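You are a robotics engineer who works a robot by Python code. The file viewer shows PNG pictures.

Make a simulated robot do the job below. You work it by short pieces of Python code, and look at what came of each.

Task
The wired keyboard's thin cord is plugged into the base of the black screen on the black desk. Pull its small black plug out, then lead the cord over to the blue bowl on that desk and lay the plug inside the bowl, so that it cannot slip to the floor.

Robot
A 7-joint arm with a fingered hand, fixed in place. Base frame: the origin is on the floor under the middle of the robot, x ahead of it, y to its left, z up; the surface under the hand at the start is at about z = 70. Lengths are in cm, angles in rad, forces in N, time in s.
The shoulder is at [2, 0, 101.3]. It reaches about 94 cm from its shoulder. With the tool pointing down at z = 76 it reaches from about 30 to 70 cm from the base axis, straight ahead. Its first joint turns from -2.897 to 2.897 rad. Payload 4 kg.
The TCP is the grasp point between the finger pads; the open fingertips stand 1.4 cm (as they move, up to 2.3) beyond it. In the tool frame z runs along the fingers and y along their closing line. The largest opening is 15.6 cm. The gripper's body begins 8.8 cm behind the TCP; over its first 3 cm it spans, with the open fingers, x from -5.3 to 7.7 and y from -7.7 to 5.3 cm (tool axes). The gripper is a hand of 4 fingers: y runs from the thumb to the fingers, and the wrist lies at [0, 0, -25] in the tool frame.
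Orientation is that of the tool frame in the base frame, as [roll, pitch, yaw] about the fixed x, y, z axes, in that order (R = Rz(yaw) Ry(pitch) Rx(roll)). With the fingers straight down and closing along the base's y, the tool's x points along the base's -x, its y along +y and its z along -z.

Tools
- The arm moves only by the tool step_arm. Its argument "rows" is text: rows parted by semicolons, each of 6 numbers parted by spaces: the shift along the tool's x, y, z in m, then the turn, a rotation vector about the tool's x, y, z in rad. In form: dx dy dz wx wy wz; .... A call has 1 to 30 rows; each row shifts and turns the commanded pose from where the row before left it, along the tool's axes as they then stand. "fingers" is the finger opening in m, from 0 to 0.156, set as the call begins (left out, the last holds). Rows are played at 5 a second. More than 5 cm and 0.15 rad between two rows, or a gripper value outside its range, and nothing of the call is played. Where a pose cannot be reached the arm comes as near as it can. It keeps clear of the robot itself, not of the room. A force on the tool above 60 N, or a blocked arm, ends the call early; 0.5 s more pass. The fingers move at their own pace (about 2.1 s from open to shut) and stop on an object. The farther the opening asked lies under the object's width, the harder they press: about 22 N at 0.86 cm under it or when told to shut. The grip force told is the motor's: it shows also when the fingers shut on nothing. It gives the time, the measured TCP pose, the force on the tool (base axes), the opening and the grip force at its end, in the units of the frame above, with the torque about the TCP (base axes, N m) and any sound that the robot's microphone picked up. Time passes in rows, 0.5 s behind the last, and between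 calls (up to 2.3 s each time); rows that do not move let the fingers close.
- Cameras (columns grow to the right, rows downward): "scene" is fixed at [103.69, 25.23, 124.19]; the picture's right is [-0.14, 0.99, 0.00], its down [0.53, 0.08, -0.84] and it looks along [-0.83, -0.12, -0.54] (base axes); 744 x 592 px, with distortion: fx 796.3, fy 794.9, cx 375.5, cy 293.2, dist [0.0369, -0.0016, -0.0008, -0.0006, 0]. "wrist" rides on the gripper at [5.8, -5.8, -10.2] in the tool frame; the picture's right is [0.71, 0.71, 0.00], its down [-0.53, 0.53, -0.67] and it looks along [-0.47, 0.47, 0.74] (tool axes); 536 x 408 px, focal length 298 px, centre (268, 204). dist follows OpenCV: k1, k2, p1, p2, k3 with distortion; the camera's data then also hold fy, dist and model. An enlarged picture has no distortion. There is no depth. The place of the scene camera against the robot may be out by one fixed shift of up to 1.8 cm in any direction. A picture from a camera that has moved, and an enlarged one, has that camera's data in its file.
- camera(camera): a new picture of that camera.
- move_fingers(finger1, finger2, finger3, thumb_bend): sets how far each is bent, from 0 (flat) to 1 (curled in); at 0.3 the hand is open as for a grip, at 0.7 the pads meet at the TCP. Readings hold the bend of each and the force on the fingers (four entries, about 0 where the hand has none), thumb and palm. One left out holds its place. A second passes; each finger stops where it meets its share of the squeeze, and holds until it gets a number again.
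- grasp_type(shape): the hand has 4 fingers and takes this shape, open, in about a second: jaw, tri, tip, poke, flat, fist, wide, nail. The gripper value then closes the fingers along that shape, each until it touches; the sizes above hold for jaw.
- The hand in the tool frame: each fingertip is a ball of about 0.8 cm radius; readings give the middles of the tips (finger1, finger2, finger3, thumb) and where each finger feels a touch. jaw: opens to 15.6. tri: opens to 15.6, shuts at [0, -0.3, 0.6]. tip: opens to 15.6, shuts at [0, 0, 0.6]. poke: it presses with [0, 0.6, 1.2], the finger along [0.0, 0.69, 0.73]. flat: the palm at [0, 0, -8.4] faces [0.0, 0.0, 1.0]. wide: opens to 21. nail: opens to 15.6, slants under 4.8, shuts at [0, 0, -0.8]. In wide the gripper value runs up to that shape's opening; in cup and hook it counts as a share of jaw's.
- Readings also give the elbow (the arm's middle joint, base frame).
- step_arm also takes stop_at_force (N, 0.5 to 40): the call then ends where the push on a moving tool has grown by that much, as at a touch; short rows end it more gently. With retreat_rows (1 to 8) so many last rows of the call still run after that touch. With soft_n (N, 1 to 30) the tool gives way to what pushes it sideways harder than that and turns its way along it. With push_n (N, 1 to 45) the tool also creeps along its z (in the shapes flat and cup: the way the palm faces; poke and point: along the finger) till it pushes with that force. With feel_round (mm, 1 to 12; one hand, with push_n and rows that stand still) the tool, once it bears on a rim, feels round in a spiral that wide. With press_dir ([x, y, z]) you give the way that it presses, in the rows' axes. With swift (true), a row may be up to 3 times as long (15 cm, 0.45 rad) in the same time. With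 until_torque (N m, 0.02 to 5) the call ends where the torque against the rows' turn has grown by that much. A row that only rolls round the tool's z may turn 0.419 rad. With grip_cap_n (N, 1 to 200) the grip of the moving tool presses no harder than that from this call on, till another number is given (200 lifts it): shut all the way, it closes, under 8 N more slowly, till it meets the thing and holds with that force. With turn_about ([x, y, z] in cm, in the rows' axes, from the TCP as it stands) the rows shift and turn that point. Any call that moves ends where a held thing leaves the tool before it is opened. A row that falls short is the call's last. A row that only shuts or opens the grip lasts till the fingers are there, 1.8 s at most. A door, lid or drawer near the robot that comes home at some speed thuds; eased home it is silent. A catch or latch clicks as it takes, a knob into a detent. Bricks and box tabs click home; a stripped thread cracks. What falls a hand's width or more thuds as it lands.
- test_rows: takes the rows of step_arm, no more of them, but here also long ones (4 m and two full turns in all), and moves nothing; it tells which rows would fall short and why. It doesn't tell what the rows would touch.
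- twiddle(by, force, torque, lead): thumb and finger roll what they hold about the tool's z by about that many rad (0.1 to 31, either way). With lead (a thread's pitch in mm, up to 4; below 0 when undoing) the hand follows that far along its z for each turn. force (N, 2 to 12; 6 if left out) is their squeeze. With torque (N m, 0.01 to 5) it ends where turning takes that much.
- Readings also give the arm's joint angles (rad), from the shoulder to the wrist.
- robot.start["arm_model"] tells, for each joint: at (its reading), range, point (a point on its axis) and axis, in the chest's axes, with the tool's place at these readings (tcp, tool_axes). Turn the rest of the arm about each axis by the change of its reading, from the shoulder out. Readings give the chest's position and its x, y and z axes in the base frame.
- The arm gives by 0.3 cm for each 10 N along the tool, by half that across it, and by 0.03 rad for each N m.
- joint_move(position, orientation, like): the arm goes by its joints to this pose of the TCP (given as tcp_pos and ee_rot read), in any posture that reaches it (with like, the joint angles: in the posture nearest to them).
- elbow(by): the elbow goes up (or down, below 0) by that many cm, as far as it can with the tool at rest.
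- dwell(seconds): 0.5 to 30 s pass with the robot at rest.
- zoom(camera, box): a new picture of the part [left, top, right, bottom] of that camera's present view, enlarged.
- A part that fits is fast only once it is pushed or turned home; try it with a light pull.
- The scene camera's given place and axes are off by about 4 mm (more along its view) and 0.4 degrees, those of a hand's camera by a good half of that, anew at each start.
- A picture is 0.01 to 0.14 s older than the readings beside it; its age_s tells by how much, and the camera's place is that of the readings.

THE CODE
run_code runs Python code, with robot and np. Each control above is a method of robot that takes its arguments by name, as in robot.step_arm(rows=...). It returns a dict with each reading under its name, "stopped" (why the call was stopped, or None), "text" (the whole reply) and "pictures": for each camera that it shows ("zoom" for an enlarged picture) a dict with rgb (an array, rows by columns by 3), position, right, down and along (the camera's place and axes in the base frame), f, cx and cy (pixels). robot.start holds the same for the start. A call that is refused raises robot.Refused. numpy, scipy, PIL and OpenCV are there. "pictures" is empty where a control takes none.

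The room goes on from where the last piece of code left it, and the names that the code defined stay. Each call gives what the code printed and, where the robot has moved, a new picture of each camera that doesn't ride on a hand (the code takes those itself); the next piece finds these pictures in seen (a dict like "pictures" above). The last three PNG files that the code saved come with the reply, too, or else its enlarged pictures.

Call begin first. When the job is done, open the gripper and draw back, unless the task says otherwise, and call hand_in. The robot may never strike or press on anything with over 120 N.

Request:
begin()

```text
The code runs in /workdir/runs/start0.
time_s: 0.0
tcp_pos: [55.64, -4.43, 102.86]
ee_rot: [3.141, 0.001, 3.139]
force: [1.1, -0.5, -0.6]
moment: [0.01, -0.02, -0.01]
opening: 15.58
finger_force: 0.0
shape: jaw
bend: [0.3, 0.3, 0.3, 0.3]
finger forces: [0.0, 0.1, 0.1, 0.1, 0.0, 0.0]
fingertips: [[8.65, -0.06, 0.65], [0.07, 8.63, 0.59], [-8.56, -0.05, 0.65], [0.05, -8.6, 0.51]]
joint angles: [-0.681, 0.873, -1.445, 1.274, -2.274, -1.667, 0.99]
elbow: [23.7, 12.71, 121.74]
chest position: [0.01, 0.03, 101.33]
chest axes: [[1.0, -0.0004, 0.0], [0.0004, 1.0, 0.0], [0.0, 0.0, 1.0]]
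at 0 s; pictures: scene
```

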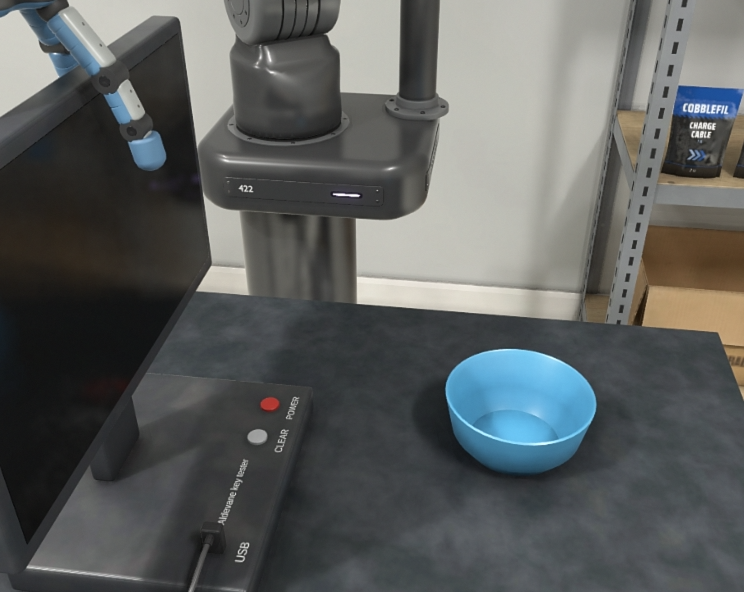

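```python
import json
from PIL import Image
print({k:v for k,v in robot.start.items() if k not in('pictures','text')})
for k,p in robot.start['pictures'].items(): print(k,{a:b for a,b in p.items() if a!='rgb'})
r=robot.camera(camera='wrist'); print(r['text'])
p=r['pictures']['wrist']; print({a:b for a,b in p.items() if a!='rgb'})
Image.fromarray(p['rgb']).resize((1072,816),Image.LANCZOS).save('w.png')
z=robot.zoom(camera='scene',box=[130,472,290,592]); Image.fromarray(z['pictures']['zoom']['rgb']).save('z.png')
print({a:b for a,b in z['pictures']['zoom'].items() if a!='rgb'})
```

```text
{'stopped': None, 'time_s': 0.0, 'tcp_pos': [55.64, -4.43, 102.86], 'ee_rot': [3.141, 0.001, 3.139], 'force': [1.1, -0.5, -0.6], 'moment': [0.01, -0.02, -0.01], 'opening': 15.58, 'finger_force': 0.0, 'shape': 'jaw', 'bend': [0.3, 0.3, 0.3, 0.3], 'finger forces': [0.0, 0.1, 0.1, 0.1, 0.0, 0.0], 'fingertips': [[8.65, -0.06, 0.65], [0.07, 8.63, 0.59], [-8.56, -0.05, 0.65], [0.05, -8.6, 0.51]], 'joint angles': [-0.681, 0.873, -1.445, 1.274, -2.274, -1.667, 0.99], 'elbow': [23.7, 12.71, 121.74], 'chest position': [0.01, 0.03, 101.33], 'chest axes': [[1.0, -0.0004, 0.0], [0.0004, 1.0, 0.0], [0.0, 0.0, 1.0]], 'arm_model': {'at': [-0.6812, 0.87249, -1.44496, 1.27339, -2.27364, -1.66609, 0.9903], 'range': [[-2.86234, 2.86234], [-1.46608, 2.05949], [-2.56563, 2.56563], [0.03491, 2.56563], [-2.86234, 2.86234], [-2.00713, 0.95993], [-3.00197, 3.00197]], 'point': [[2.0, 0.0, -16.47], [2.0, 0.0, 0.0], [7.81, 4.71, 6.28], [23.94, 13.03, 20.58], [35.01, 9.16, 24.1], [55.61, -4.39, 26.49], [55.61, -4.4, 19.49]], 'axis': [[0.0, 0.0, -1.0], [-0.6298, 0.7768, 0.0], [0.595, 0.4824, 0.6429], [0.4164, 0.4991, -0.7599], [0.8316, -0.5469, 0.0965], [-0.5495, -0.8355, 0.0007], [0.0007, -0.0013, -1.0]], 'slides':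 [False, False, False, False, False, False, False], 'tcp': [55.63, -4.43, 1.45], 'tool_axes': [[-1.0, 0.0014, -0.0007], [0.0014, 1.0, -0.0013], [0.0007, -0.0013, -1.0]]}}
scene {'position': array([103.69,  25.23, 124.19]), 'right': array([-0.1422,  0.9898,  0.    ]), 'down': array([ 0.5329,  0.0766, -0.8427]), 'along': array([-0.8341, -0.1198, -0.5384]), 'f': 796.3, 'cx': 375.5, 'cy': 293.2, 'fy': 794.9, 'dist': array([ 0.0369, -0.0016, -0.0008, -0.0006,  0.    ]), 'model': 'radial', 'age_s': 0.111}
wrist {'position': array([ 49.79, -10.36, 112.96]), 'right': array([-0.7046,  0.7095, -0.0017]), 'down': array([0.5282, 0.5261, 0.6666]), 'along': array([ 0.4738,  0.4689, -0.7454]), 'f': 297.5, 'cx': 268.0, 'cy': 204.0, 'age_s': 0.103}
taken
{'position': array([ 49.79, -10.36, 112.96]), 'right': array([-0.7046,  0.7095, -0.0017]), 'down': array([0.5282, 0.5261, 0.6666]), 'along': array([ 0.4738,  0.4689, -0.7454]), 'f': 297.5, 'cx': 268.0, 'cy': 204.0, 'age_s': 0.103}
{'position': array([103.69,  25.23, 124.19]), 'right': array([-0.1422,  0.9898,  0.    ]), 'down': array([ 0.5329,  0.0766, -0.8427]), 'along': array([-0.8341, -0.1198, -0.5384]), 'f': 3722.6, 'cx': 1141.4, 'cy': -818.0, 'age_s': 0.111}
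at 0 s; pictures: w.png, z.png
```

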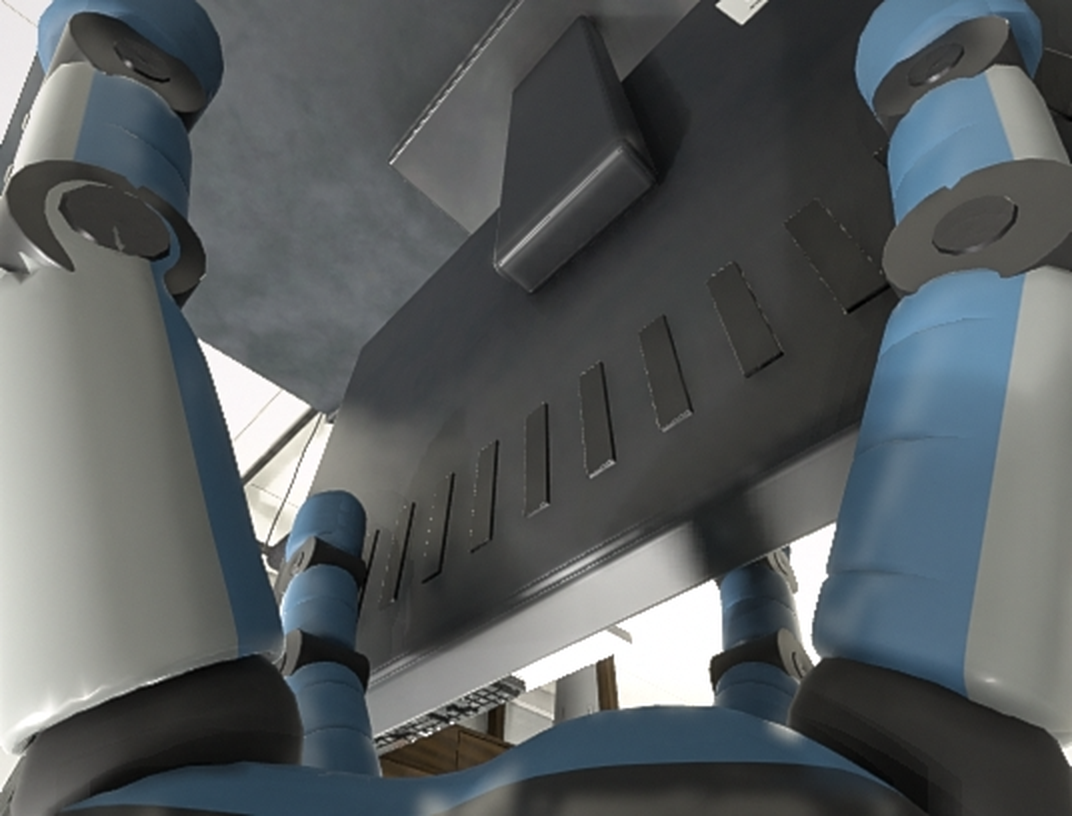

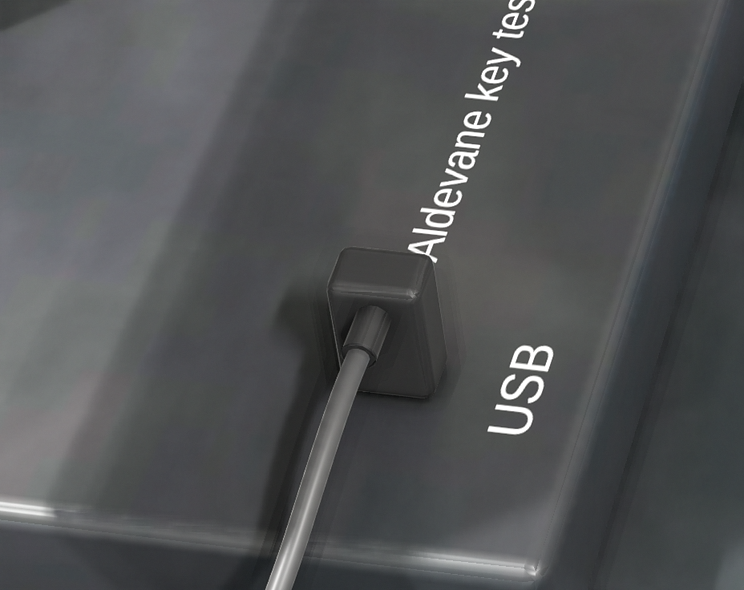

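```python
import cv2
from scipy.spatial.transform import Rotation as Rot
S=robot.start['pictures']['scene']; W0=p
def ray(c,u,v):
    if 'dist' in c and c.get('dist') is not None:
        K=np.array([[c['f'],0,c['cx']],[0,c.get('fy',c['f']),c['cy']],[0,0,1]])
        x,y=cv2.undistortPoints(np.array([[[u,v]]],float),K,np.array(c['dist']))[0,0]
    else: x,y=(u-c['cx'])/c['f'],(v-c['cy'])/c.get('fy',c['f'])
    d=np.array(c['along'])+x*np.array(c['right'])+y*np.array(c['down'])
    return np.array(c['position'],float),d/np.linalg.norm(d)
def atz(c,u,v,z,ax=2):
    o,d=ray(c,u,v); return o+d*(z-o[ax])/d[ax]
def proj(c,P):
    d=np.array(P,float)-c['position']; x=d@c['right']/(d@c['along']); y=d@c['down']/(d@c['along'])
    if c.get('dist') is not None:
        k1,k2,p1,p2,k3=c['dist']; r2=x*x+y*y; g=1+k1*r2+k2*r2*r2
        x,y=x*g+2*p1*x*y+p2*(r2+2*x*x),y*g+p1*(r2+2*y*y)+2*p2*x*y
    return np.array([c['cx']+c['f']*x,c['cy']+c.get('fy',c['f'])*y])
def tri(*obs):
    A=np.zeros((3,3));b=np.zeros(3);R=[ray(*o) for o in obs]
    for o,d in R: M=np.eye(3)-np.outer(d,d);A+=M;b+=M@o
    P=np.linalg.solve(A,b); return P,[round(float(np.linalg.norm(np.cross(P-o,d))),2) for o,d in R]
np.set_printoptions(precision=2,suppress=True)
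print('f2',proj(S,[55.6,4.2,102.26]),'f1',proj(S,[47,-4.4,102.2]))
for n,uv,z in [('plug',(213,550),73),('bowlrim',(521,397),77),('bowlbot',(519,445),70),('baseFL',(313,387),73),('deskback',(718,333),70),('deskback2',(200,293),70)]:
    print(n,atz(S,*uv,z))
for y in (-2,-1,0,1):
    print(y,[atz(S,*uv,y,1) for uv in [(180,18),(0,170),(211,265),(28,570)]])
for uv in [(380,680),(850,430),(380,740),(830,525)]:
    print([atz(W0,uv[0]/2,uv[1]/2,z) for z in (103,105,107)])
Image.fromarray(robot.zoom(camera='scene',box=[0,0,300,240])['pictures']['zoom']['rgb']).save('z.png')
Image.fromarray(robot.zoom(camera='scene',box=[0,340,330,592])['pictures']['zoom']['rgb']).save('z2.png')
```

```text
f2 [170.2  164.76] f1 [103.39 114.98]
plug [63.6   6.51 73.  ]
bowlrim [46.15 30.38 77.  ]
bowlbot [44.92 30.88 70.  ]
baseFL [42.68 10.11 73.  ]
deskback [22.63 53.91 70.  ]
deskback2 [22.85 -8.75 70.  ]
-2 [array([ 34.6 ,  -2.  , 106.69]), array([ 64.73,  -2.  , 105.42]), array([35.01, -2.  , 81.78]), array([72.87, -2.  , 80.82])]
-1 [array([ 37.14,  -1.  , 107.33]), array([ 66.16,  -1.  , 106.11]), array([37.54, -1.  , 83.34]), array([74.  , -1.  , 82.42])]
0 [array([ 39.68,   0.  , 107.97]), array([ 67.59,   0.  , 106.8 ]), array([40.06, -0.  , 84.9 ]), array([75.13,  0.  , 84.01])]
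1 [array([ 42.21,   1.  , 108.62]), array([ 69.02,   1.  , 107.49]), array([42.58,  1.  , 86.45]), array([76.26,  1.  , 85.6 ])]
[array([ 70.15,   1.48, 103.  ]), array([ 66.06,  -0.9 , 105.  ]), array([ 61.97,  -3.27, 107.  ])]
[array([ 51.47,   1.55, 103.  ]), array([ 51.13,  -0.84, 105.  ]), array([ 50.79,  -3.23, 107.  ])]
[array([ 75.24,   5.03, 103.  ]), array([ 70.13,   1.94, 105.  ]), array([ 65.02,  -1.15, 107.  ])]
[array([ 53.51,   4.58, 103.  ]), array([ 52.76,   1.58, 105.  ]), array([ 52.01,  -1.42, 107.  ])]
at 0 s; pictures: z.png, z2.png
```

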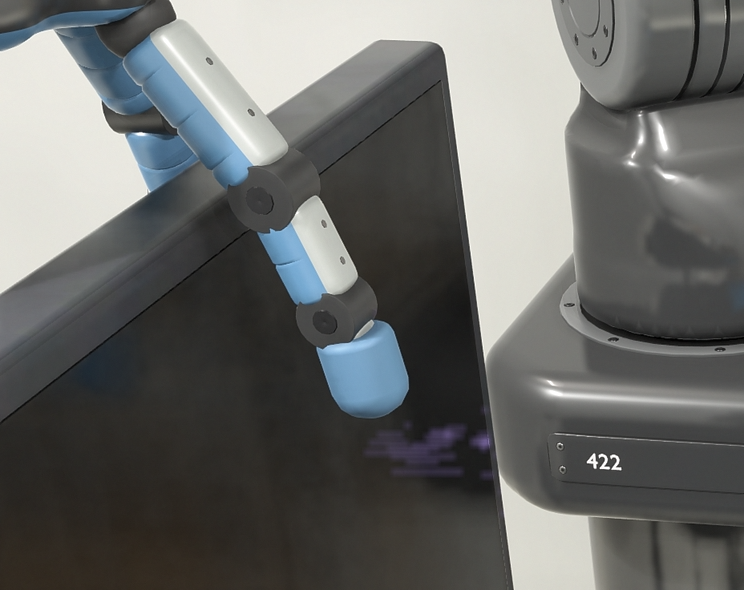

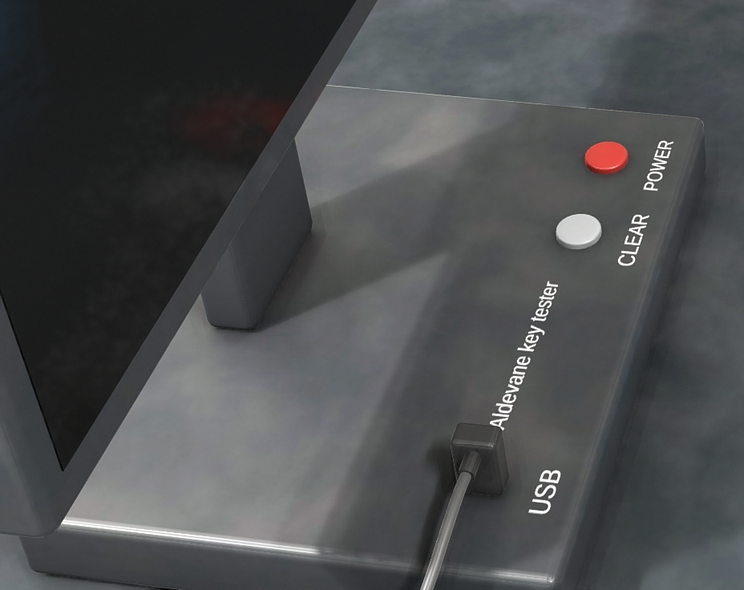

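```python
last=robot.start
def Rof(r): return Rot.from_euler('xyz',r['ee_rot']).as_matrix()
def rows_to(P,R=None,step=2.0,astep=0.08,frm=None):
    P0,R0=(np.array(last['tcp_pos']),Rof(last)) if frm is None else frm
    if R is None: R=R0
    P=np.array(P,float); w=Rot.from_matrix(R0.T@R).as_rotvec()
    n=int(max(1,np.ceil(np.linalg.norm(P-P0)/step),np.ceil(np.linalg.norm(w)/astep)))
    out=[];Rc=R0.copy()
    for i in range(n):
        d=Rc.T@((P-P0)/n)/100; out.append(list(d)+list(w/n)); Rc=Rc@Rot.from_rotvec(w/n).as_matrix()
    return out
def fmt(rows): return '; '.join(' '.join('%.5f'%x for x in r) for r in rows)
def show(r):
    print({k:r.get(k) for k in ['stopped','time_s','tcp_pos','ee_rot','force','moment','opening','finger_force','finger forces','joint angles','elbow']})
def go(P,R=None,step=2.0,astep=0.08,quiet=False,**kw):
    global last
    rows=rows_to(P,R,step,astep)
    for i in range(0,len(rows),30):
        last=robot.step_arm(rows=fmt(rows[i:i+30]),**kw)
        if last['stopped']: break
    if not quiet: show(last)
    return last
def wshot(name,scale=2):
    c=robot.camera(camera='wrist')['pictures']['wrist']
    Image.fromarray(c['rgb']).resize((536*scale,408*scale),Image.LANCZOS).save(name); return c
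def zshot(cam,box,name):
    c=robot.zoom(camera=cam,box=box)['pictures']['zoom']; Image.fromarray(c['rgb']).save(name); return c
go([55.64,-4.43,115],step=1.5,stop_at_force=8)
print(last['text'])
W1=wshot('w.png')
```

```text
{'stopped': None, 'time_s': 5.6, 'tcp_pos': [55.59, -4.51, 114.85], 'ee_rot': [3.141, 0.001, 3.139], 'force': [0.5, -0.3, -0.4], 'moment': [-0.02, 0.0, -0.01], 'opening': 15.58, 'finger_force': 0.1, 'finger forces': [0.0, 0.1, 0.0, 0.0, 0.0, 0.0], 'joint angles': [-0.461, 0.787, -1.384, 0.834, -2.293, -1.957, 1.129], 'elbow': [24.52, 7.32, 123.77]}
time_s: 5.6
tcp_pos: [55.59, -4.51, 114.85]
ee_rot: [3.141, 0.001, 3.139]
force: [0.5, -0.3, -0.4]
moment: [-0.02, 0.0, -0.01]
opening: 15.58
finger_force: 0.1
shape: jaw
bend: [0.3, 0.3, 0.3, 0.3]
finger forces: [0.0, 0.1, 0.0, 0.0, 0.0, 0.0]
fingertips: [[8.65, -0.06, 0.65], [0.07, 8.63, 0.59], [-8.56, -0.05, 0.65], [0.05, -8.6, 0.51]]
joint angles: [-0.461, 0.787, -1.384, 0.834, -2.293, -1.957, 1.129]
elbow: [24.52, 7.32, 123.77]
joints allow a turn about the tool's z of: [1.92, -4.363]
chest position: [0.01, 0.03, 101.33]
chest axes: [[1.0, 0.0, 0.0], [0.0, 1.0, 0.0], [0.0, 0.0, 1.0]]
at 6 s; pictures: scene, w.png
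```

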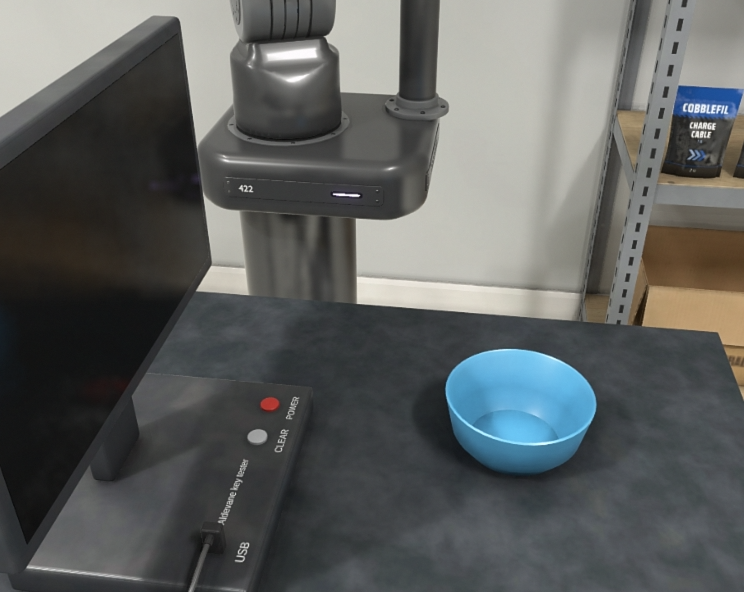

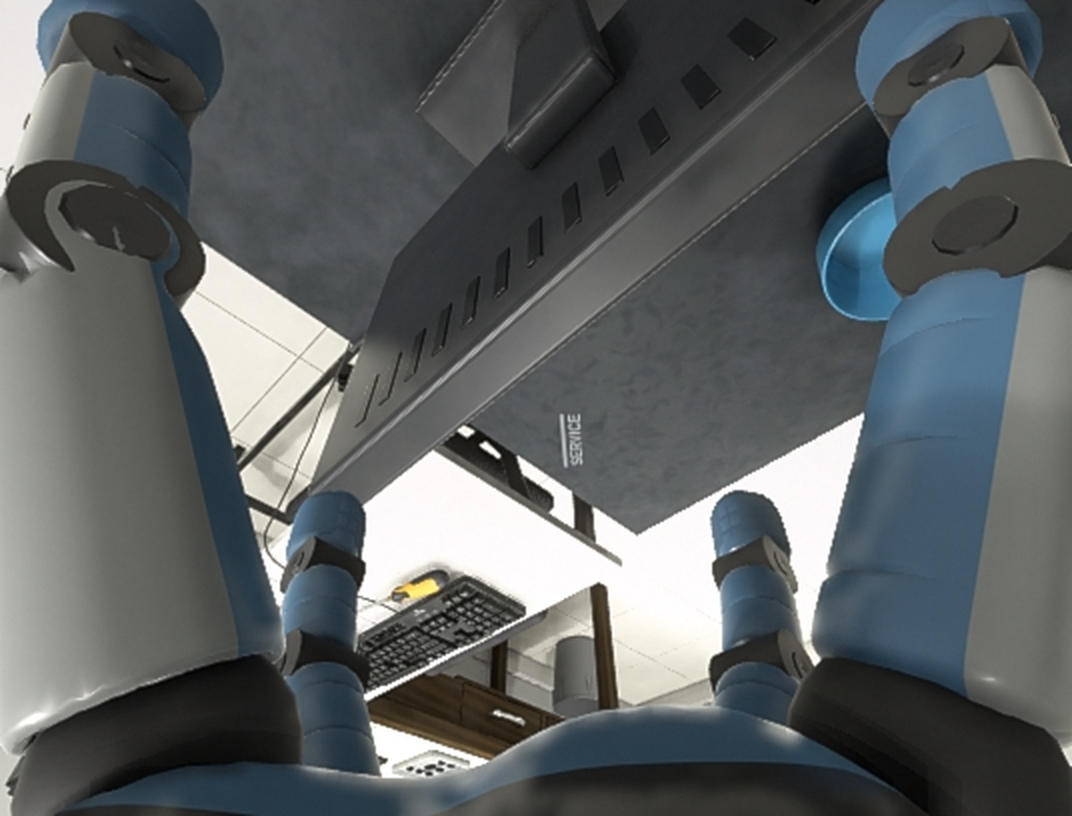

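```python
def Rz(a): return Rot.from_euler('z',a).as_matrix()
def Rx(a): return Rot.from_euler('x',a).as_matrix()
def Ry(a): return Rot.from_euler('y',a).as_matrix()
RD=np.diag([-1.,1,-1])
print(robot.test_rows(rows=fmt(rows_to([54,22,115],Rz(-np.pi/2)@RD,3,0.12)))['text'])
```

```text
would fall short: row 13, 14 (row 13: joint 6, 7 at its end (1 is at the shoulder); short by 1.0 cm and 0.052 rad; another posture of the arm reaches the last pose)
fingertips at the last pose, as now bent (base frame): [[54.0, 30.7, 114.4], [62.6, 22.1, 114.4], [54.0, 13.5, 114.4], [45.4, 22.1, 114.4]]
at 6 s; pictures: scene
```

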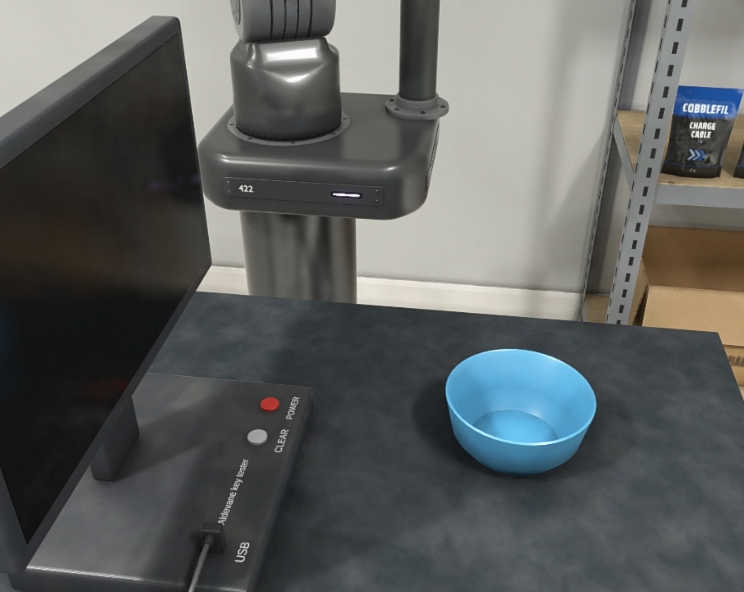

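```python
AM=robot.start['arm_model']; CH=np.array([0,0,101.33])
def fk(q):
    T=np.eye(4); pts=[]
    for i in range(7):
        p0=np.array(AM['point'][i]); a=np.array(AM['axis'][i]); a=a/np.linalg.norm(a)
        pts.append((T@np.r_[p0,1])[:3]+CH)
        Rr=Rot.from_rotvec(a*(q[i]-AM['at'][i])).as_matrix(); M=np.eye(4); M[:3,:3]=Rr; M[:3,3]=p0-Rr@p0
        T=T@M
    return (T@np.r_[AM['tcp'],1])[:3]+CH, T[:3,:3]@np.array(AM['tool_axes']).T, np.array(pts)
print(fk(last['joint angles']))
Rt=Rz(-1.0)@RD
t=robot.test_rows(rows=fmt(rows_to([55,22,114],Rt,3,0.12)))['text'];print(t)
if 'would fall short' not in t:
    go([55,22,114],Rt,2,0.08)
    W2=wshot('w.png')
```

```text
(array([ 55.57,  -4.37, 114.8 ]), array([[-1.,  0., -0.],
       [ 0.,  1., -0.],
       [ 0., -0., -1.]]), array([[  2.  ,   0.  ,  84.86],
       [  2.  ,   0.  , 101.33],
       [  8.19,   3.08, 108.23],
       [ 24.73,   7.2 , 123.83],
       [ 34.85,   5.5 , 130.5 ],
       [ 55.58,  -4.33, 139.84],
       [ 55.57,  -4.34, 132.84]]))
every row is in reach
fingertips at the last pose, as now bent (base frame): [[50.3, 29.3, 113.4], [62.2, 26.8, 113.4], [59.7, 14.9, 113.5], [47.8, 17.4, 113.5]]
{'stopped': None, 'time_s': 9.1, 'tcp_pos': [55.01, 22.04, 114.05], 'ee_rot': [-3.139, 0.001, 2.142], 'force': [-0.5, 1.2, -0.3], 'moment': [0.0, 0.04, 0.01], 'opening': 15.58, 'finger_force': 0.1, 'finger forces': [0.0, 0.1, 0.0, 0.0, 0.0, 0.0], 'joint angles': [-0.688, 0.874, -1.203, 0.496, -2.227, -2.021, 2.744], 'elbow': [24.06, 13.36, 121.11]}
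at 9 s; pictures: scene, w.png
```

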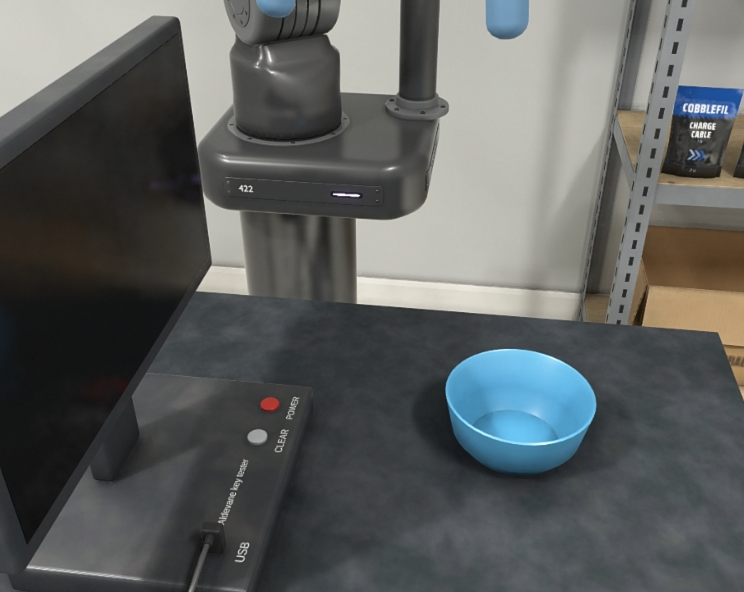

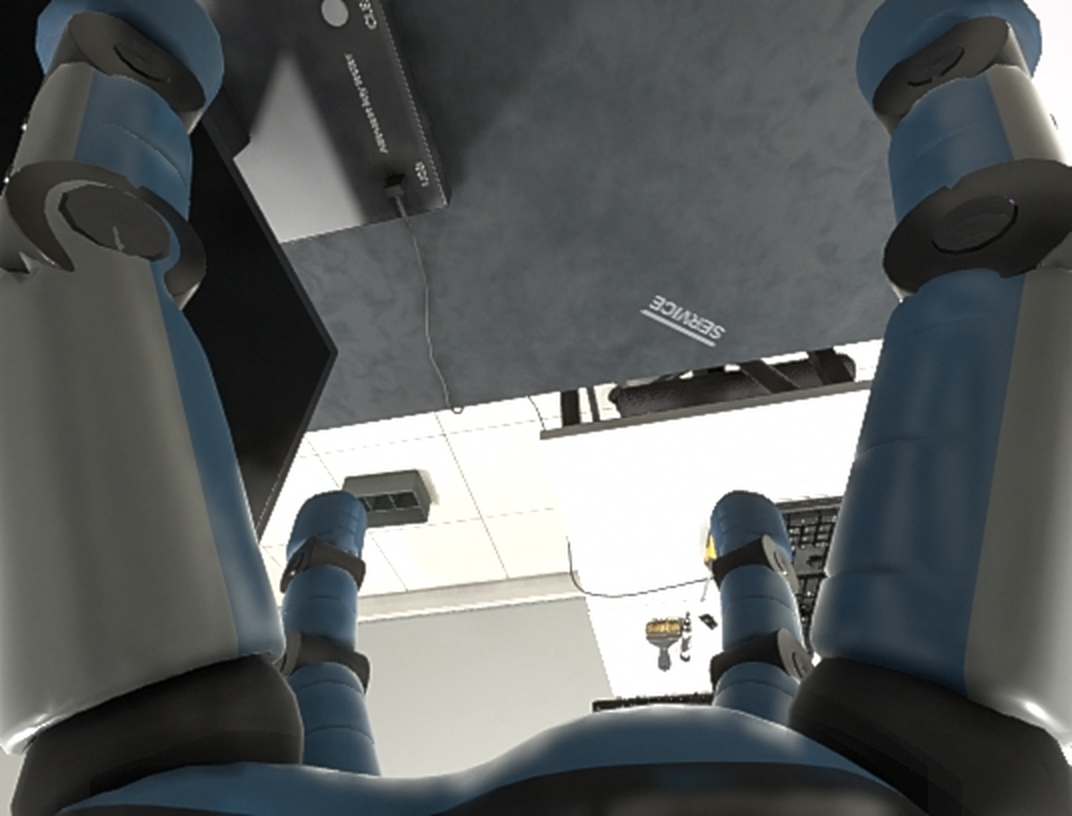

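```python
Z2a=zshot('wrist',[150,50,250,126],'z.png'); Z2b=zshot('wrist',[190,170,380,320],'z2.png')
for n,uv in [('edge1',(310,431)),('edge2',(880,340)),('cord',(450,405)),('cord',(430,345)),('cord',(423,270))]:
    print(n,atz(W2,uv[0]/2,uv[1]/2,70))
print(Z2a['rgb'].shape)
```

```text
edge1 [ 92.16 -15.56  70.  ]
edge2 [92.69 52.7  70.  ]
cord [91.73  3.13 70.  ]
cord [82.69  3.71 70.  ]
cord [73.68  6.09 70.  ]
(408, 536, 3)
at 9 s; pictures: z.png, z2.png
```

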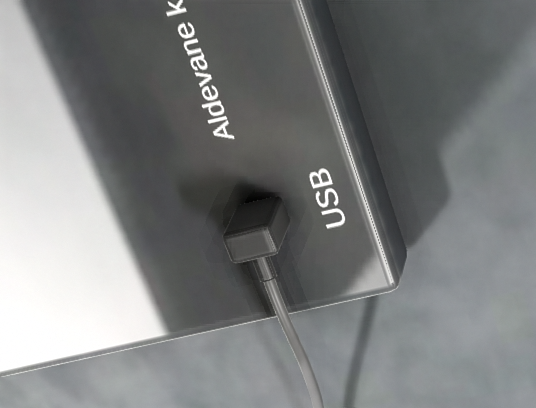

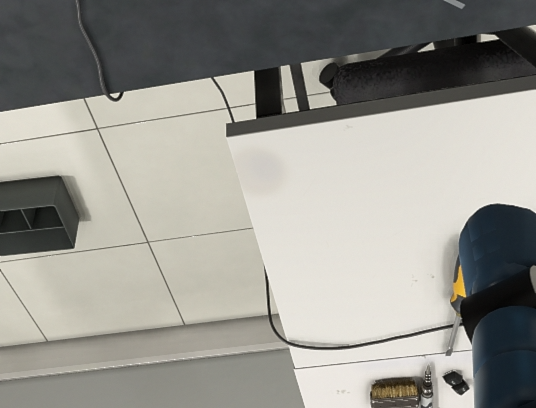

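```python
t=robot.test_rows(rows=fmt(rows_to([55,21,92],None,3,0.12)))['text'];print(t)
if 'would fall short' not in t:
    go([55,21,92],None,2,0.08)
    W3=wshot('w.png')
    uv=proj(W3,[64,8,75]);print(uv)
    Z3=zshot('wrist',[int(uv[0]-50),int(uv[1]-38),int(uv[0]+50),int(uv[1]+38)],'z.png')
    print(fk(last['joint angles'])[2])
```

```text
every row is in reach
fingertips at the last pose, as now bent (base frame): [[50.4, 28.3, 91.4], [62.3, 25.7, 91.4], [59.7, 13.8, 91.4], [47.8, 16.4, 91.4]]
{'stopped': None, 'time_s': 12.0, 'tcp_pos': [55.13, 21.19, 92.09], 'ee_rot': [-3.139, 0.001, 2.142], 'force': [-0.1, 0.9, 0.6], 'moment': [-0.01, 0.02, -0.02], 'opening': 15.58, 'finger_force': 0.0, 'finger forces': [0.1, 0.0, 0.1, 0.1, 0.1, 0.1], 'joint angles': [-1.044, 0.937, -1.196, 1.311, -2.285, -1.438, 2.478], 'elbow': [18.56, 21.54, 119.76]}
[171.94 172.34]
[[  2.     0.    84.86]
 [  2.     0.   101.33]
 [  5.96   6.8  107.11]
 [ 18.6   21.64 119.52]
 [ 30.69  23.35 120.38]
 [ 55.14  21.07 117.09]
 [ 55.13  21.05 110.09]]
at 12 s; pictures: scene, w.png, z.png
```

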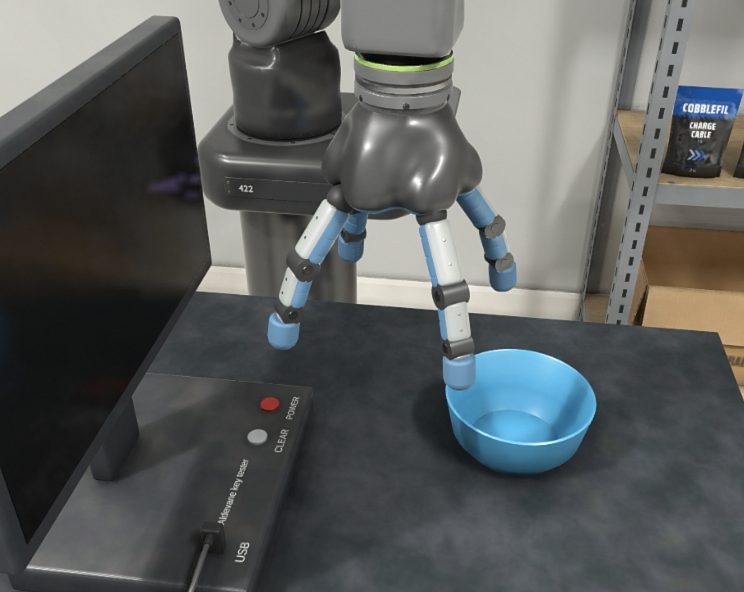

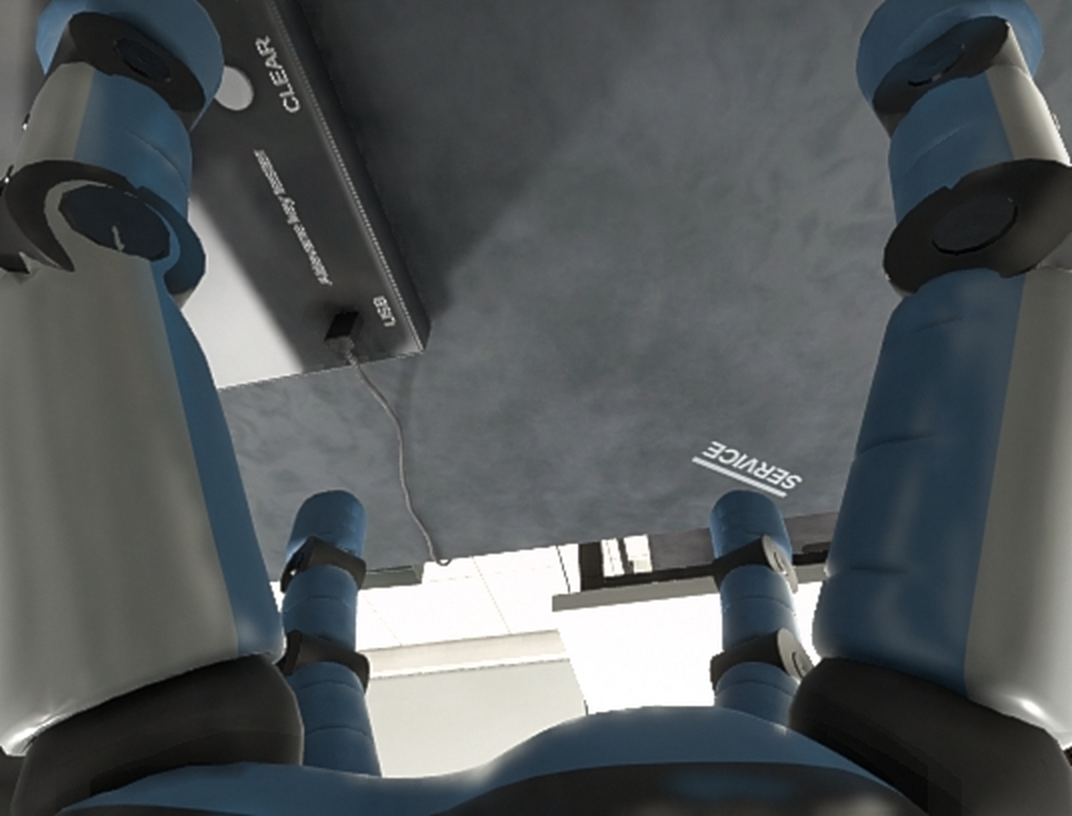

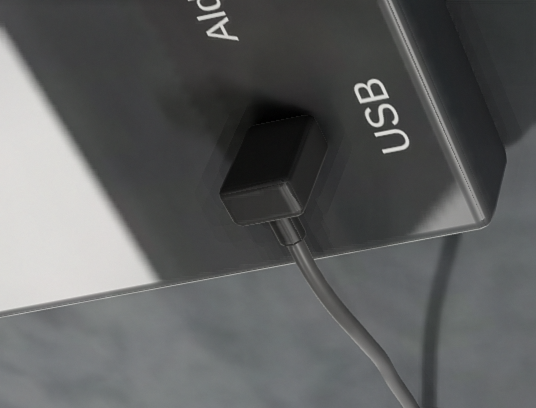

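```python
from scipy.optimize import least_squares
def tips(r): return np.array(r['tcp_pos'])+np.array(r['fingertips'])@Rof(r).T
T3=tips(last);print(T3)
ZS=zshot('scene',[250,215,530,400],'z.png')
print([proj(ZS,t) for t in T3])
ZP=zshot('scene',[150,492,274,592],'z2.png')
print('top',tri((Z2a,251,246),(Z3,262,203)))
print('corner',tri((Z2a,395,288),(Z3,487,222)))
print('U',tri((Z2a,343,223),(Z3,409,147)))
print('A',tri((Z2a,233,138),(Z3,238,38)))
```

```text
[[50.4  28.43 91.43]
 [62.35 25.91 91.48]
 [59.71 13.96 91.45]
 [47.87 16.58 91.6 ]]
[array([702.34, 238.04]), array([600.3 , 484.49]), array([146.73, 382.16]), array([313.06, 160.9 ])]
top (array([63.73,  7.87, 75.2 ]), [0.05, 0.05])
corner (array([67.05, 11.19, 72.42]), [0.07, 0.07])
U (array([64.5 , 10.31, 72.75]), [0.09, 0.09])
A (array([61.29,  7.73, 72.53]), [0.06, 0.06])
at 12 s; pictures: z.png, z2.png
```

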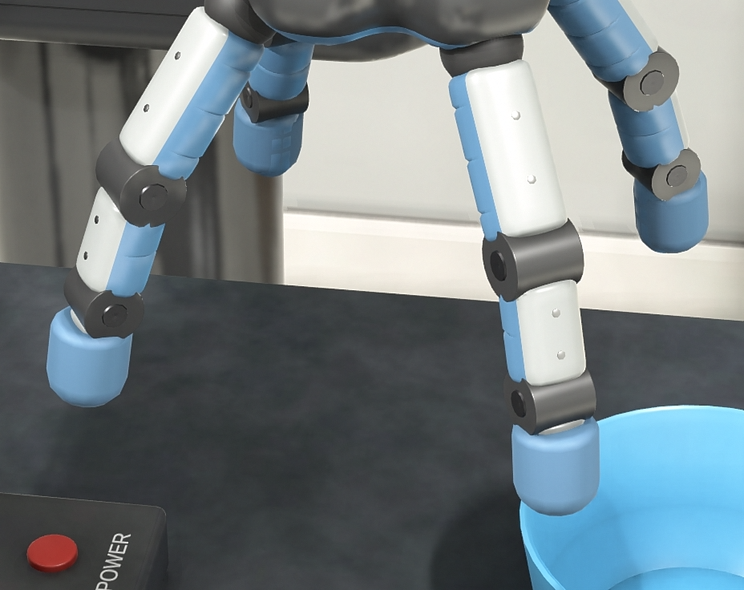

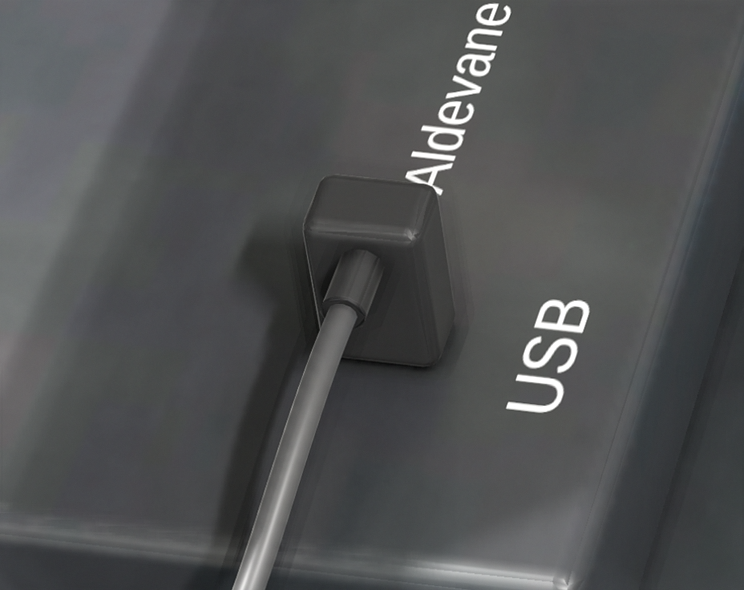

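```python
def sh(c,d): c=dict(c); c['position']=np.array(c['position'])+d; return c
obs=[(672,222),(556,478),(88,368),(267,147)]
f=lambda d: np.concatenate([proj(sh(ZS,d),t)-o for t,o in zip(T3,obs)])
sol=least_squares(f,np.zeros(3));DS=sol.x;print(DS,sol.fun)
ZPc=sh(ZP,DS);Sc=sh(S,DS)
print('top',tri((Z2a,251,246),(Z3,262,203),(ZPc,370,207)))
print('corner',tri((Z2a,395,288),(Z3,487,222),(ZPc,566,585)))
print('U',tri((Z2a,343,223),(Z3,409,147),(ZPc,560,400)))
print([atz(ZPc,*uv,75.2) for uv in [(322,176),(437,184),(422,240),(303,231)]])
print([atz(Z3,*uv,75.2) for uv in [(220,193),(287,181),(305,213),(237,226)]])
print('bottom',[atz(ZPc,*uv,72.5) for uv in [(437,368),(455,322)]])
print('btn',atz(Sc,257,437,72.8),atz(Sc,269,404,72.8),atz(W3,232/2,87/2,72.8))
# screen corners
print('far bottom',tri((W2,336/2,351/2),(Sc,27,571)))
print('bowl',[atz(Sc,*uv,76) for uv in [(446,392),(596,404),(515,349),(525,445)]])
print('bowl',[atz(W1,uv[0]/2,uv[1]/2,76) for uv in [(817,255),(870,321),(850,200)]])
```

```text
[-1.81  1.05 -1.53] [-2.19  0.73  0.91 -0.89 -0.41  3.07  1.66 -3.27]
top (array([63.33,  8.3 , 76.02]), [0.21, 0.07, 0.16])
corner (array([66.53, 11.55, 73.39]), [0.21, 0.1, 0.13])
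U (array([64.06, 10.72, 73.68]), [0.25, 0.06, 0.2])
[array([62.26,  7.38, 75.2 ]), array([62.17,  8.89, 75.2 ]), array([63.08,  8.98, 75.2 ]), array([63.16,  7.43, 75.2 ])]
[array([63.34,  7.17, 75.2 ]), array([63.35,  8.65, 75.2 ]), array([64.19,  8.68, 75.2 ]), array([64.2 ,  7.14, 75.2 ])]
bottom [array([62.89,  8.83, 72.5 ]), array([62.14,  8.84, 72.5 ])]
btn [50.14  8.02 72.8 ] [45.55  7.93 72.8 ] [51.08  7.9  72.8 ]
far bottom (array([73.24,  0.54, 82.43]), [0.39, 0.39])
bowl [array([45.26, 24.64, 76.  ]), array([45.  , 37.97, 76.  ]), array([37.73, 30.87, 76.  ]), array([51.21, 31.64, 76.  ])]
bowl [array([50.21, 25.42, 76.  ]), array([49.96, 35.61, 76.  ]), array([45.79, 22.68, 76.  ])]
at 12 s; pictures: none, as the robot has not moved
```

```python
go([57,23,92],Rz(1.0)@RD,2,0.12)
go([60,23,92],Rz(np.pi-0.001)@RD,2,0.12)
last=robot.grasp_type(shape='tip');print(last['text'])
last=robot.step_arm(rows='0 0 0 0 0 0;0 0 0 0 0 0',fingers=0.04);print(last['text'])
W4=wshot('w.png')
```

```text
{'stopped': None, 'time_s': 16.0, 'tcp_pos': [56.94, 22.87, 91.64], 'ee_rot': [-3.14, 0.001, -2.141], 'force': [0.1, 0.3, 0.0], 'moment': [0.01, 0.0, 0.0], 'opening': 15.58, 'finger_force': 0.0, 'finger forces': [0.1, 0.0, 0.0, 0.0, 0.1, 0.0], 'joint angles': [-0.873, 0.843, -0.857, 1.187, -2.527, -1.363, 0.642], 'elbow': [20.74, 18.01, 121.33]}
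{'stopped': None, 'time_s': 20.1, 'tcp_pos': [60.01, 23.03, 92.21], 'ee_rot': [-3.141, -0.001, 0.002], 'force': [-0.4, -0.3, 0.6], 'moment': [0.03, -0.01, -0.03], 'opening': 15.58, 'finger_force': 0.1, 'finger forces': [0.1, 0.1, 0.1, 0.0, 0.0, 0.0], 'joint angles': [-0.738, 0.915, -0.759, 0.981, -2.559, -1.433, -1.45], 'elbow': [23.95, 16.43, 119.26]}
time_s: 21.0
tcp_pos: [60.01, 23.01, 92.22]
ee_rot: [-3.141, -0.001, 0.0]
force: [-0.2, -0.2, 0.4]
moment: [-0.03, 0.0, 0.02]
opening: 15.59
finger_force: 0.0
shape: tip
bend: [0.06, 0.3, 0.06, 0.22]
finger forces: [0.0, 0.0, 0.0, 0.0, 0.0, 0.0]
fingertips: [[11.19, 0.02, -0.87], [0.07, 8.63, 0.59], [-11.18, 0.06, -0.92], [0.05, -8.6, 0.51]]
joint angles: [-0.738, 0.913, -0.759, 0.981, -2.559, -1.433, -1.449]
elbow: [23.95, 16.43, 119.26]
chest position: [0.01, 0.03, 101.33]
chest axes: [[1.0, 0.0, 0.0], [0.0, 1.0, 0.0], [0.0, 0.0, 1.0]]
time_s: 24.0
tcp_pos: [60.01, 23.01, 92.22]
ee_rot: [-3.141, -0.001, 0.0]
force: [-0.1, 0.3, -0.3]
mean force: [0.14, -0.11, 0.01]
moment: [0.0, -0.06, 0.01]
opening: 3.95
finger_force: 0.1
shape: tip
bend: [0.05, 0.6, 0.05, 0.6]
finger forces: [0.0, 0.0, 0.1, 0.0, 0.0, 0.1]
fingertips: [[11.42, -0.01, -1.1], [0.04, 2.9, 0.59], [-11.44, 0.02, -1.13], [0.04, -2.82, 0.62]]
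joint angles: [-0.738, 0.913, -0.759, 0.981, -2.559, -1.433, -1.449]
elbow: [23.95, 16.43, 119.26]
joints allow a turn about the tool's z of: [4.538, -1.571]
chest position: [0.01, 0.03, 101.33]
chest axes: [[1.0, 0.0, 0.0], [0.0, 1.0, 0.0], [0.0, 0.0, 1.0]]
at 24 s; pictures: scene, w.png
```

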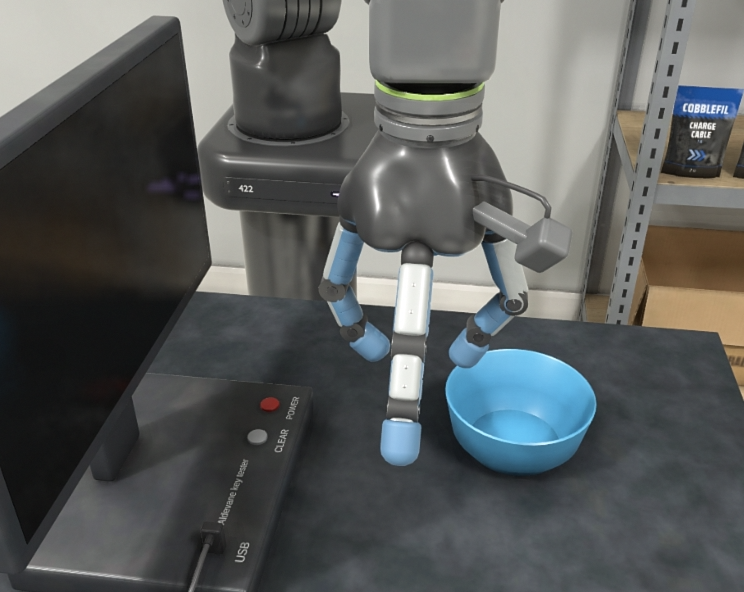

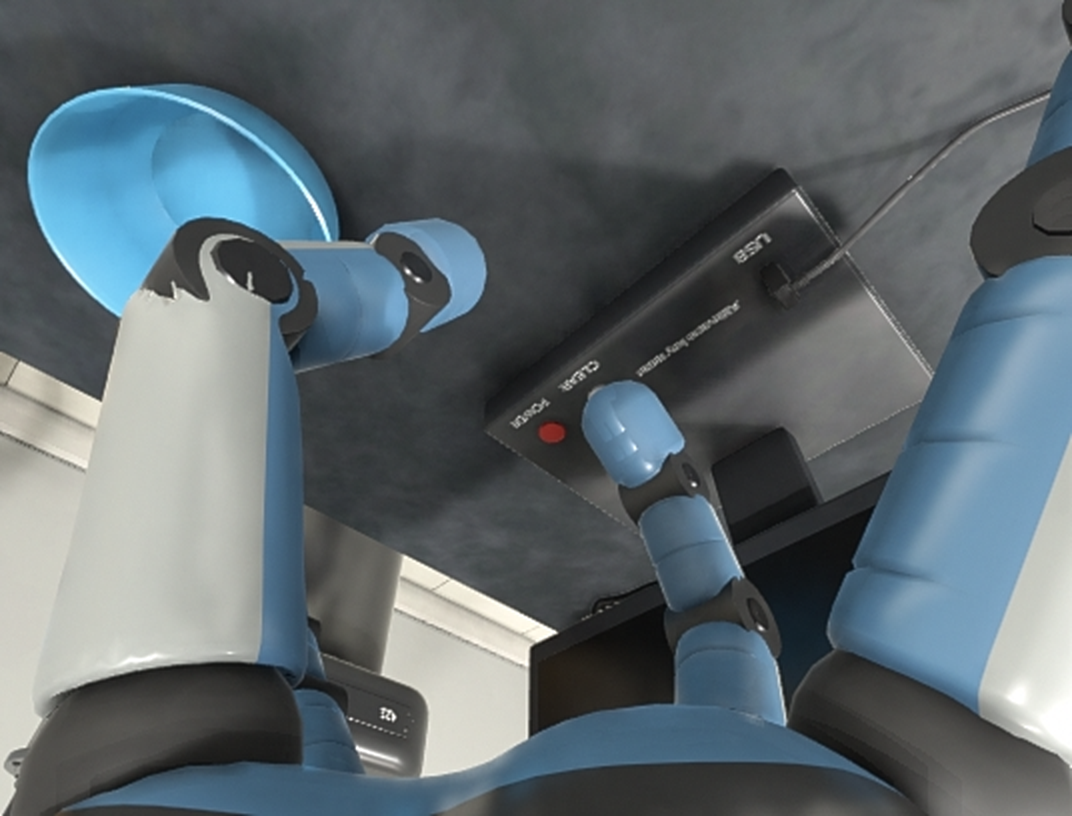

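```python
uv=proj(W4,[63.7,7.9,74.5]);print(uv)
Z4=zshot('wrist',[int(uv[0]-45),int(uv[1]-34),int(uv[0]+45),int(uv[1]+34)],'z.png')
print(proj(Z4,[63.73,7.87,75.2]),proj(Z4,[64.5,10.31,72.75]))
print('near bottom corner',tri((W4,531/2,646/2),(sh(S,np.array([-.8,1.2,-.9])),211,264)))
T4=tips(last);print(T4)
ZS4=zshot('scene',[300,270,560,476],'z2.png')
print([proj(sh(ZS4,DS),t) for t in T4])
```

```text
[392.32 143.91]
[284.73 230.07] [210.93  45.8 ]
near bottom corner (array([36.75,  0.21, 82.34]), [0.19, 0.19])
[[71.43 23.02 93.33]
 [60.05 20.11 91.63]
 [48.57 22.99 93.34]
 [60.05 25.83 91.6 ]]
[array([276.6 , 517.92]), array([209.24, 213.82]), array([378.7 , -82.28]), array([458.99, 236.06])]
at 24 s; pictures: z.png, z2.png
```

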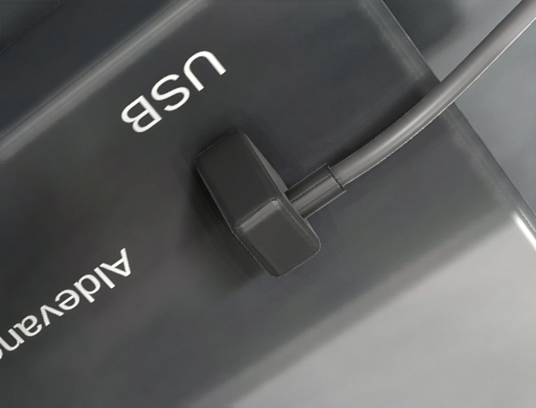

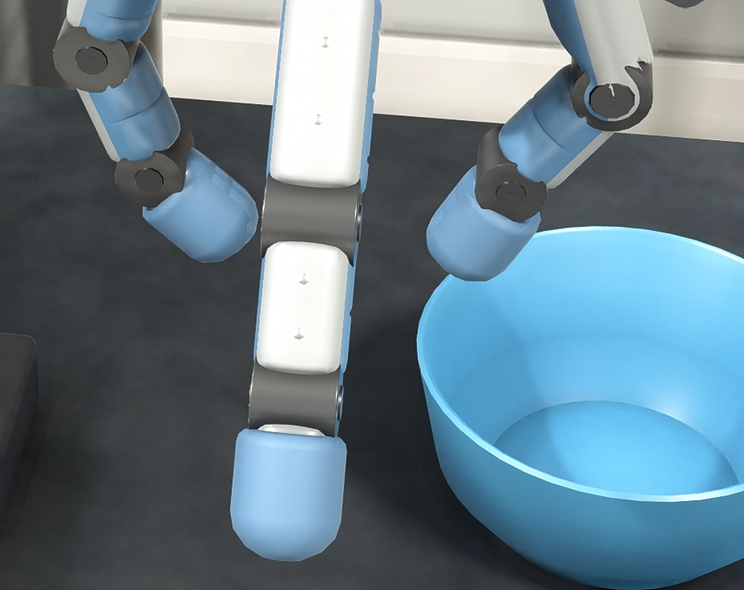

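```python
print('top',tri((Z2a,251,246),(Z3,262,203),(Z4,277,237)))
print('U',tri((Z2a,343,223),(Z3,409,147),(Z4,205,53)))
RG=Rx(-0.10)@np.diag([1.,-1,-1])
rows=rows_to([63.7,13,84],RG)+rows_to([63.7,8.4,80],RG,frm=(np.array([63.7,13,84]),RG))+rows_to([63.7,7.9,74.8],RG,frm=(np.array([63.7,8.4,80]),RG))
t=robot.test_rows(rows=fmt(rows))['text'];print(t)
if 'would fall short' not in t:
    go([63.7,14,84],RG,1.5)
    print(fk(last['joint angles'])[2])
    go([63.7,8.4,80],RG,1.0,stop_at_force=5)
    print(fk(last['joint angles'])[2])
    W5=wshot('w.png')
```

```text
top (array([63.61,  7.98, 75.41]), [0.07, 0.05, 0.04])
U (array([64.39, 10.39, 72.97]), [0.1, 0.09, 0.03])
every row is in reach
fingertips at the last pose, as now bent (base frame): [[75.1, 8.0, 75.9], [63.7, 5.1, 74.5], [52.3, 8.0, 75.9], [63.7, 10.6, 73.9]]
{'stopped': None, 'time_s': 26.5, 'tcp_pos': [63.69, 14.03, 84.08], 'ee_rot': [3.044, 0.0, -0.001], 'force': [-1.1, -1.1, 0.3], 'moment': [0.0, 0.01, 0.01], 'opening': 3.95, 'finger_force': 0.0, 'finger forces': [0.0, 0.0, 0.0, 0.1, 0.0, 0.1], 'joint angles': [-0.649, 1.084, -0.855, 0.988, -2.489, -1.342, -1.602], 'elbow': [27.55, 15.65, 114.31]}
[[  2.     0.    84.86]
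 [  2.     0.   101.33]
 [  8.88   5.22 105.9 ]
 [ 27.54  15.85 114.4 ]
 [ 39.64  17.75 114.4 ]
 [ 63.73  16.44 108.78]
 [ 63.69  15.74 101.82]]
{'stopped': None, 'time_s': 29.8, 'tcp_pos': [63.56, 8.23, 79.85], 'ee_rot': [3.044, 0.002, -0.002], 'force': [0.6, -0.1, -0.4], 'moment': [-0.01, 0.0, 0.0], 'opening': 3.95, 'finger_force': 0.1, 'finger forces': [0.0, 0.1, 0.0, 0.0, 0.1, 0.0], 'joint angles': [-0.595, 1.096, -0.84, 1.101, -2.47, -1.229, -1.717], 'elbow': [28.54, 14.59, 113.89]}
[[  2.     0.    84.86]
 [  2.     0.   101.33]
 [  9.19   4.87 105.8 ]
 [ 28.48  14.58 114.01]
 [ 40.66  14.99 112.77]
 [ 63.72  10.73 104.78]
 [ 63.7   10.04  97.81]]
at 30 s; pictures: scene, w.png
```

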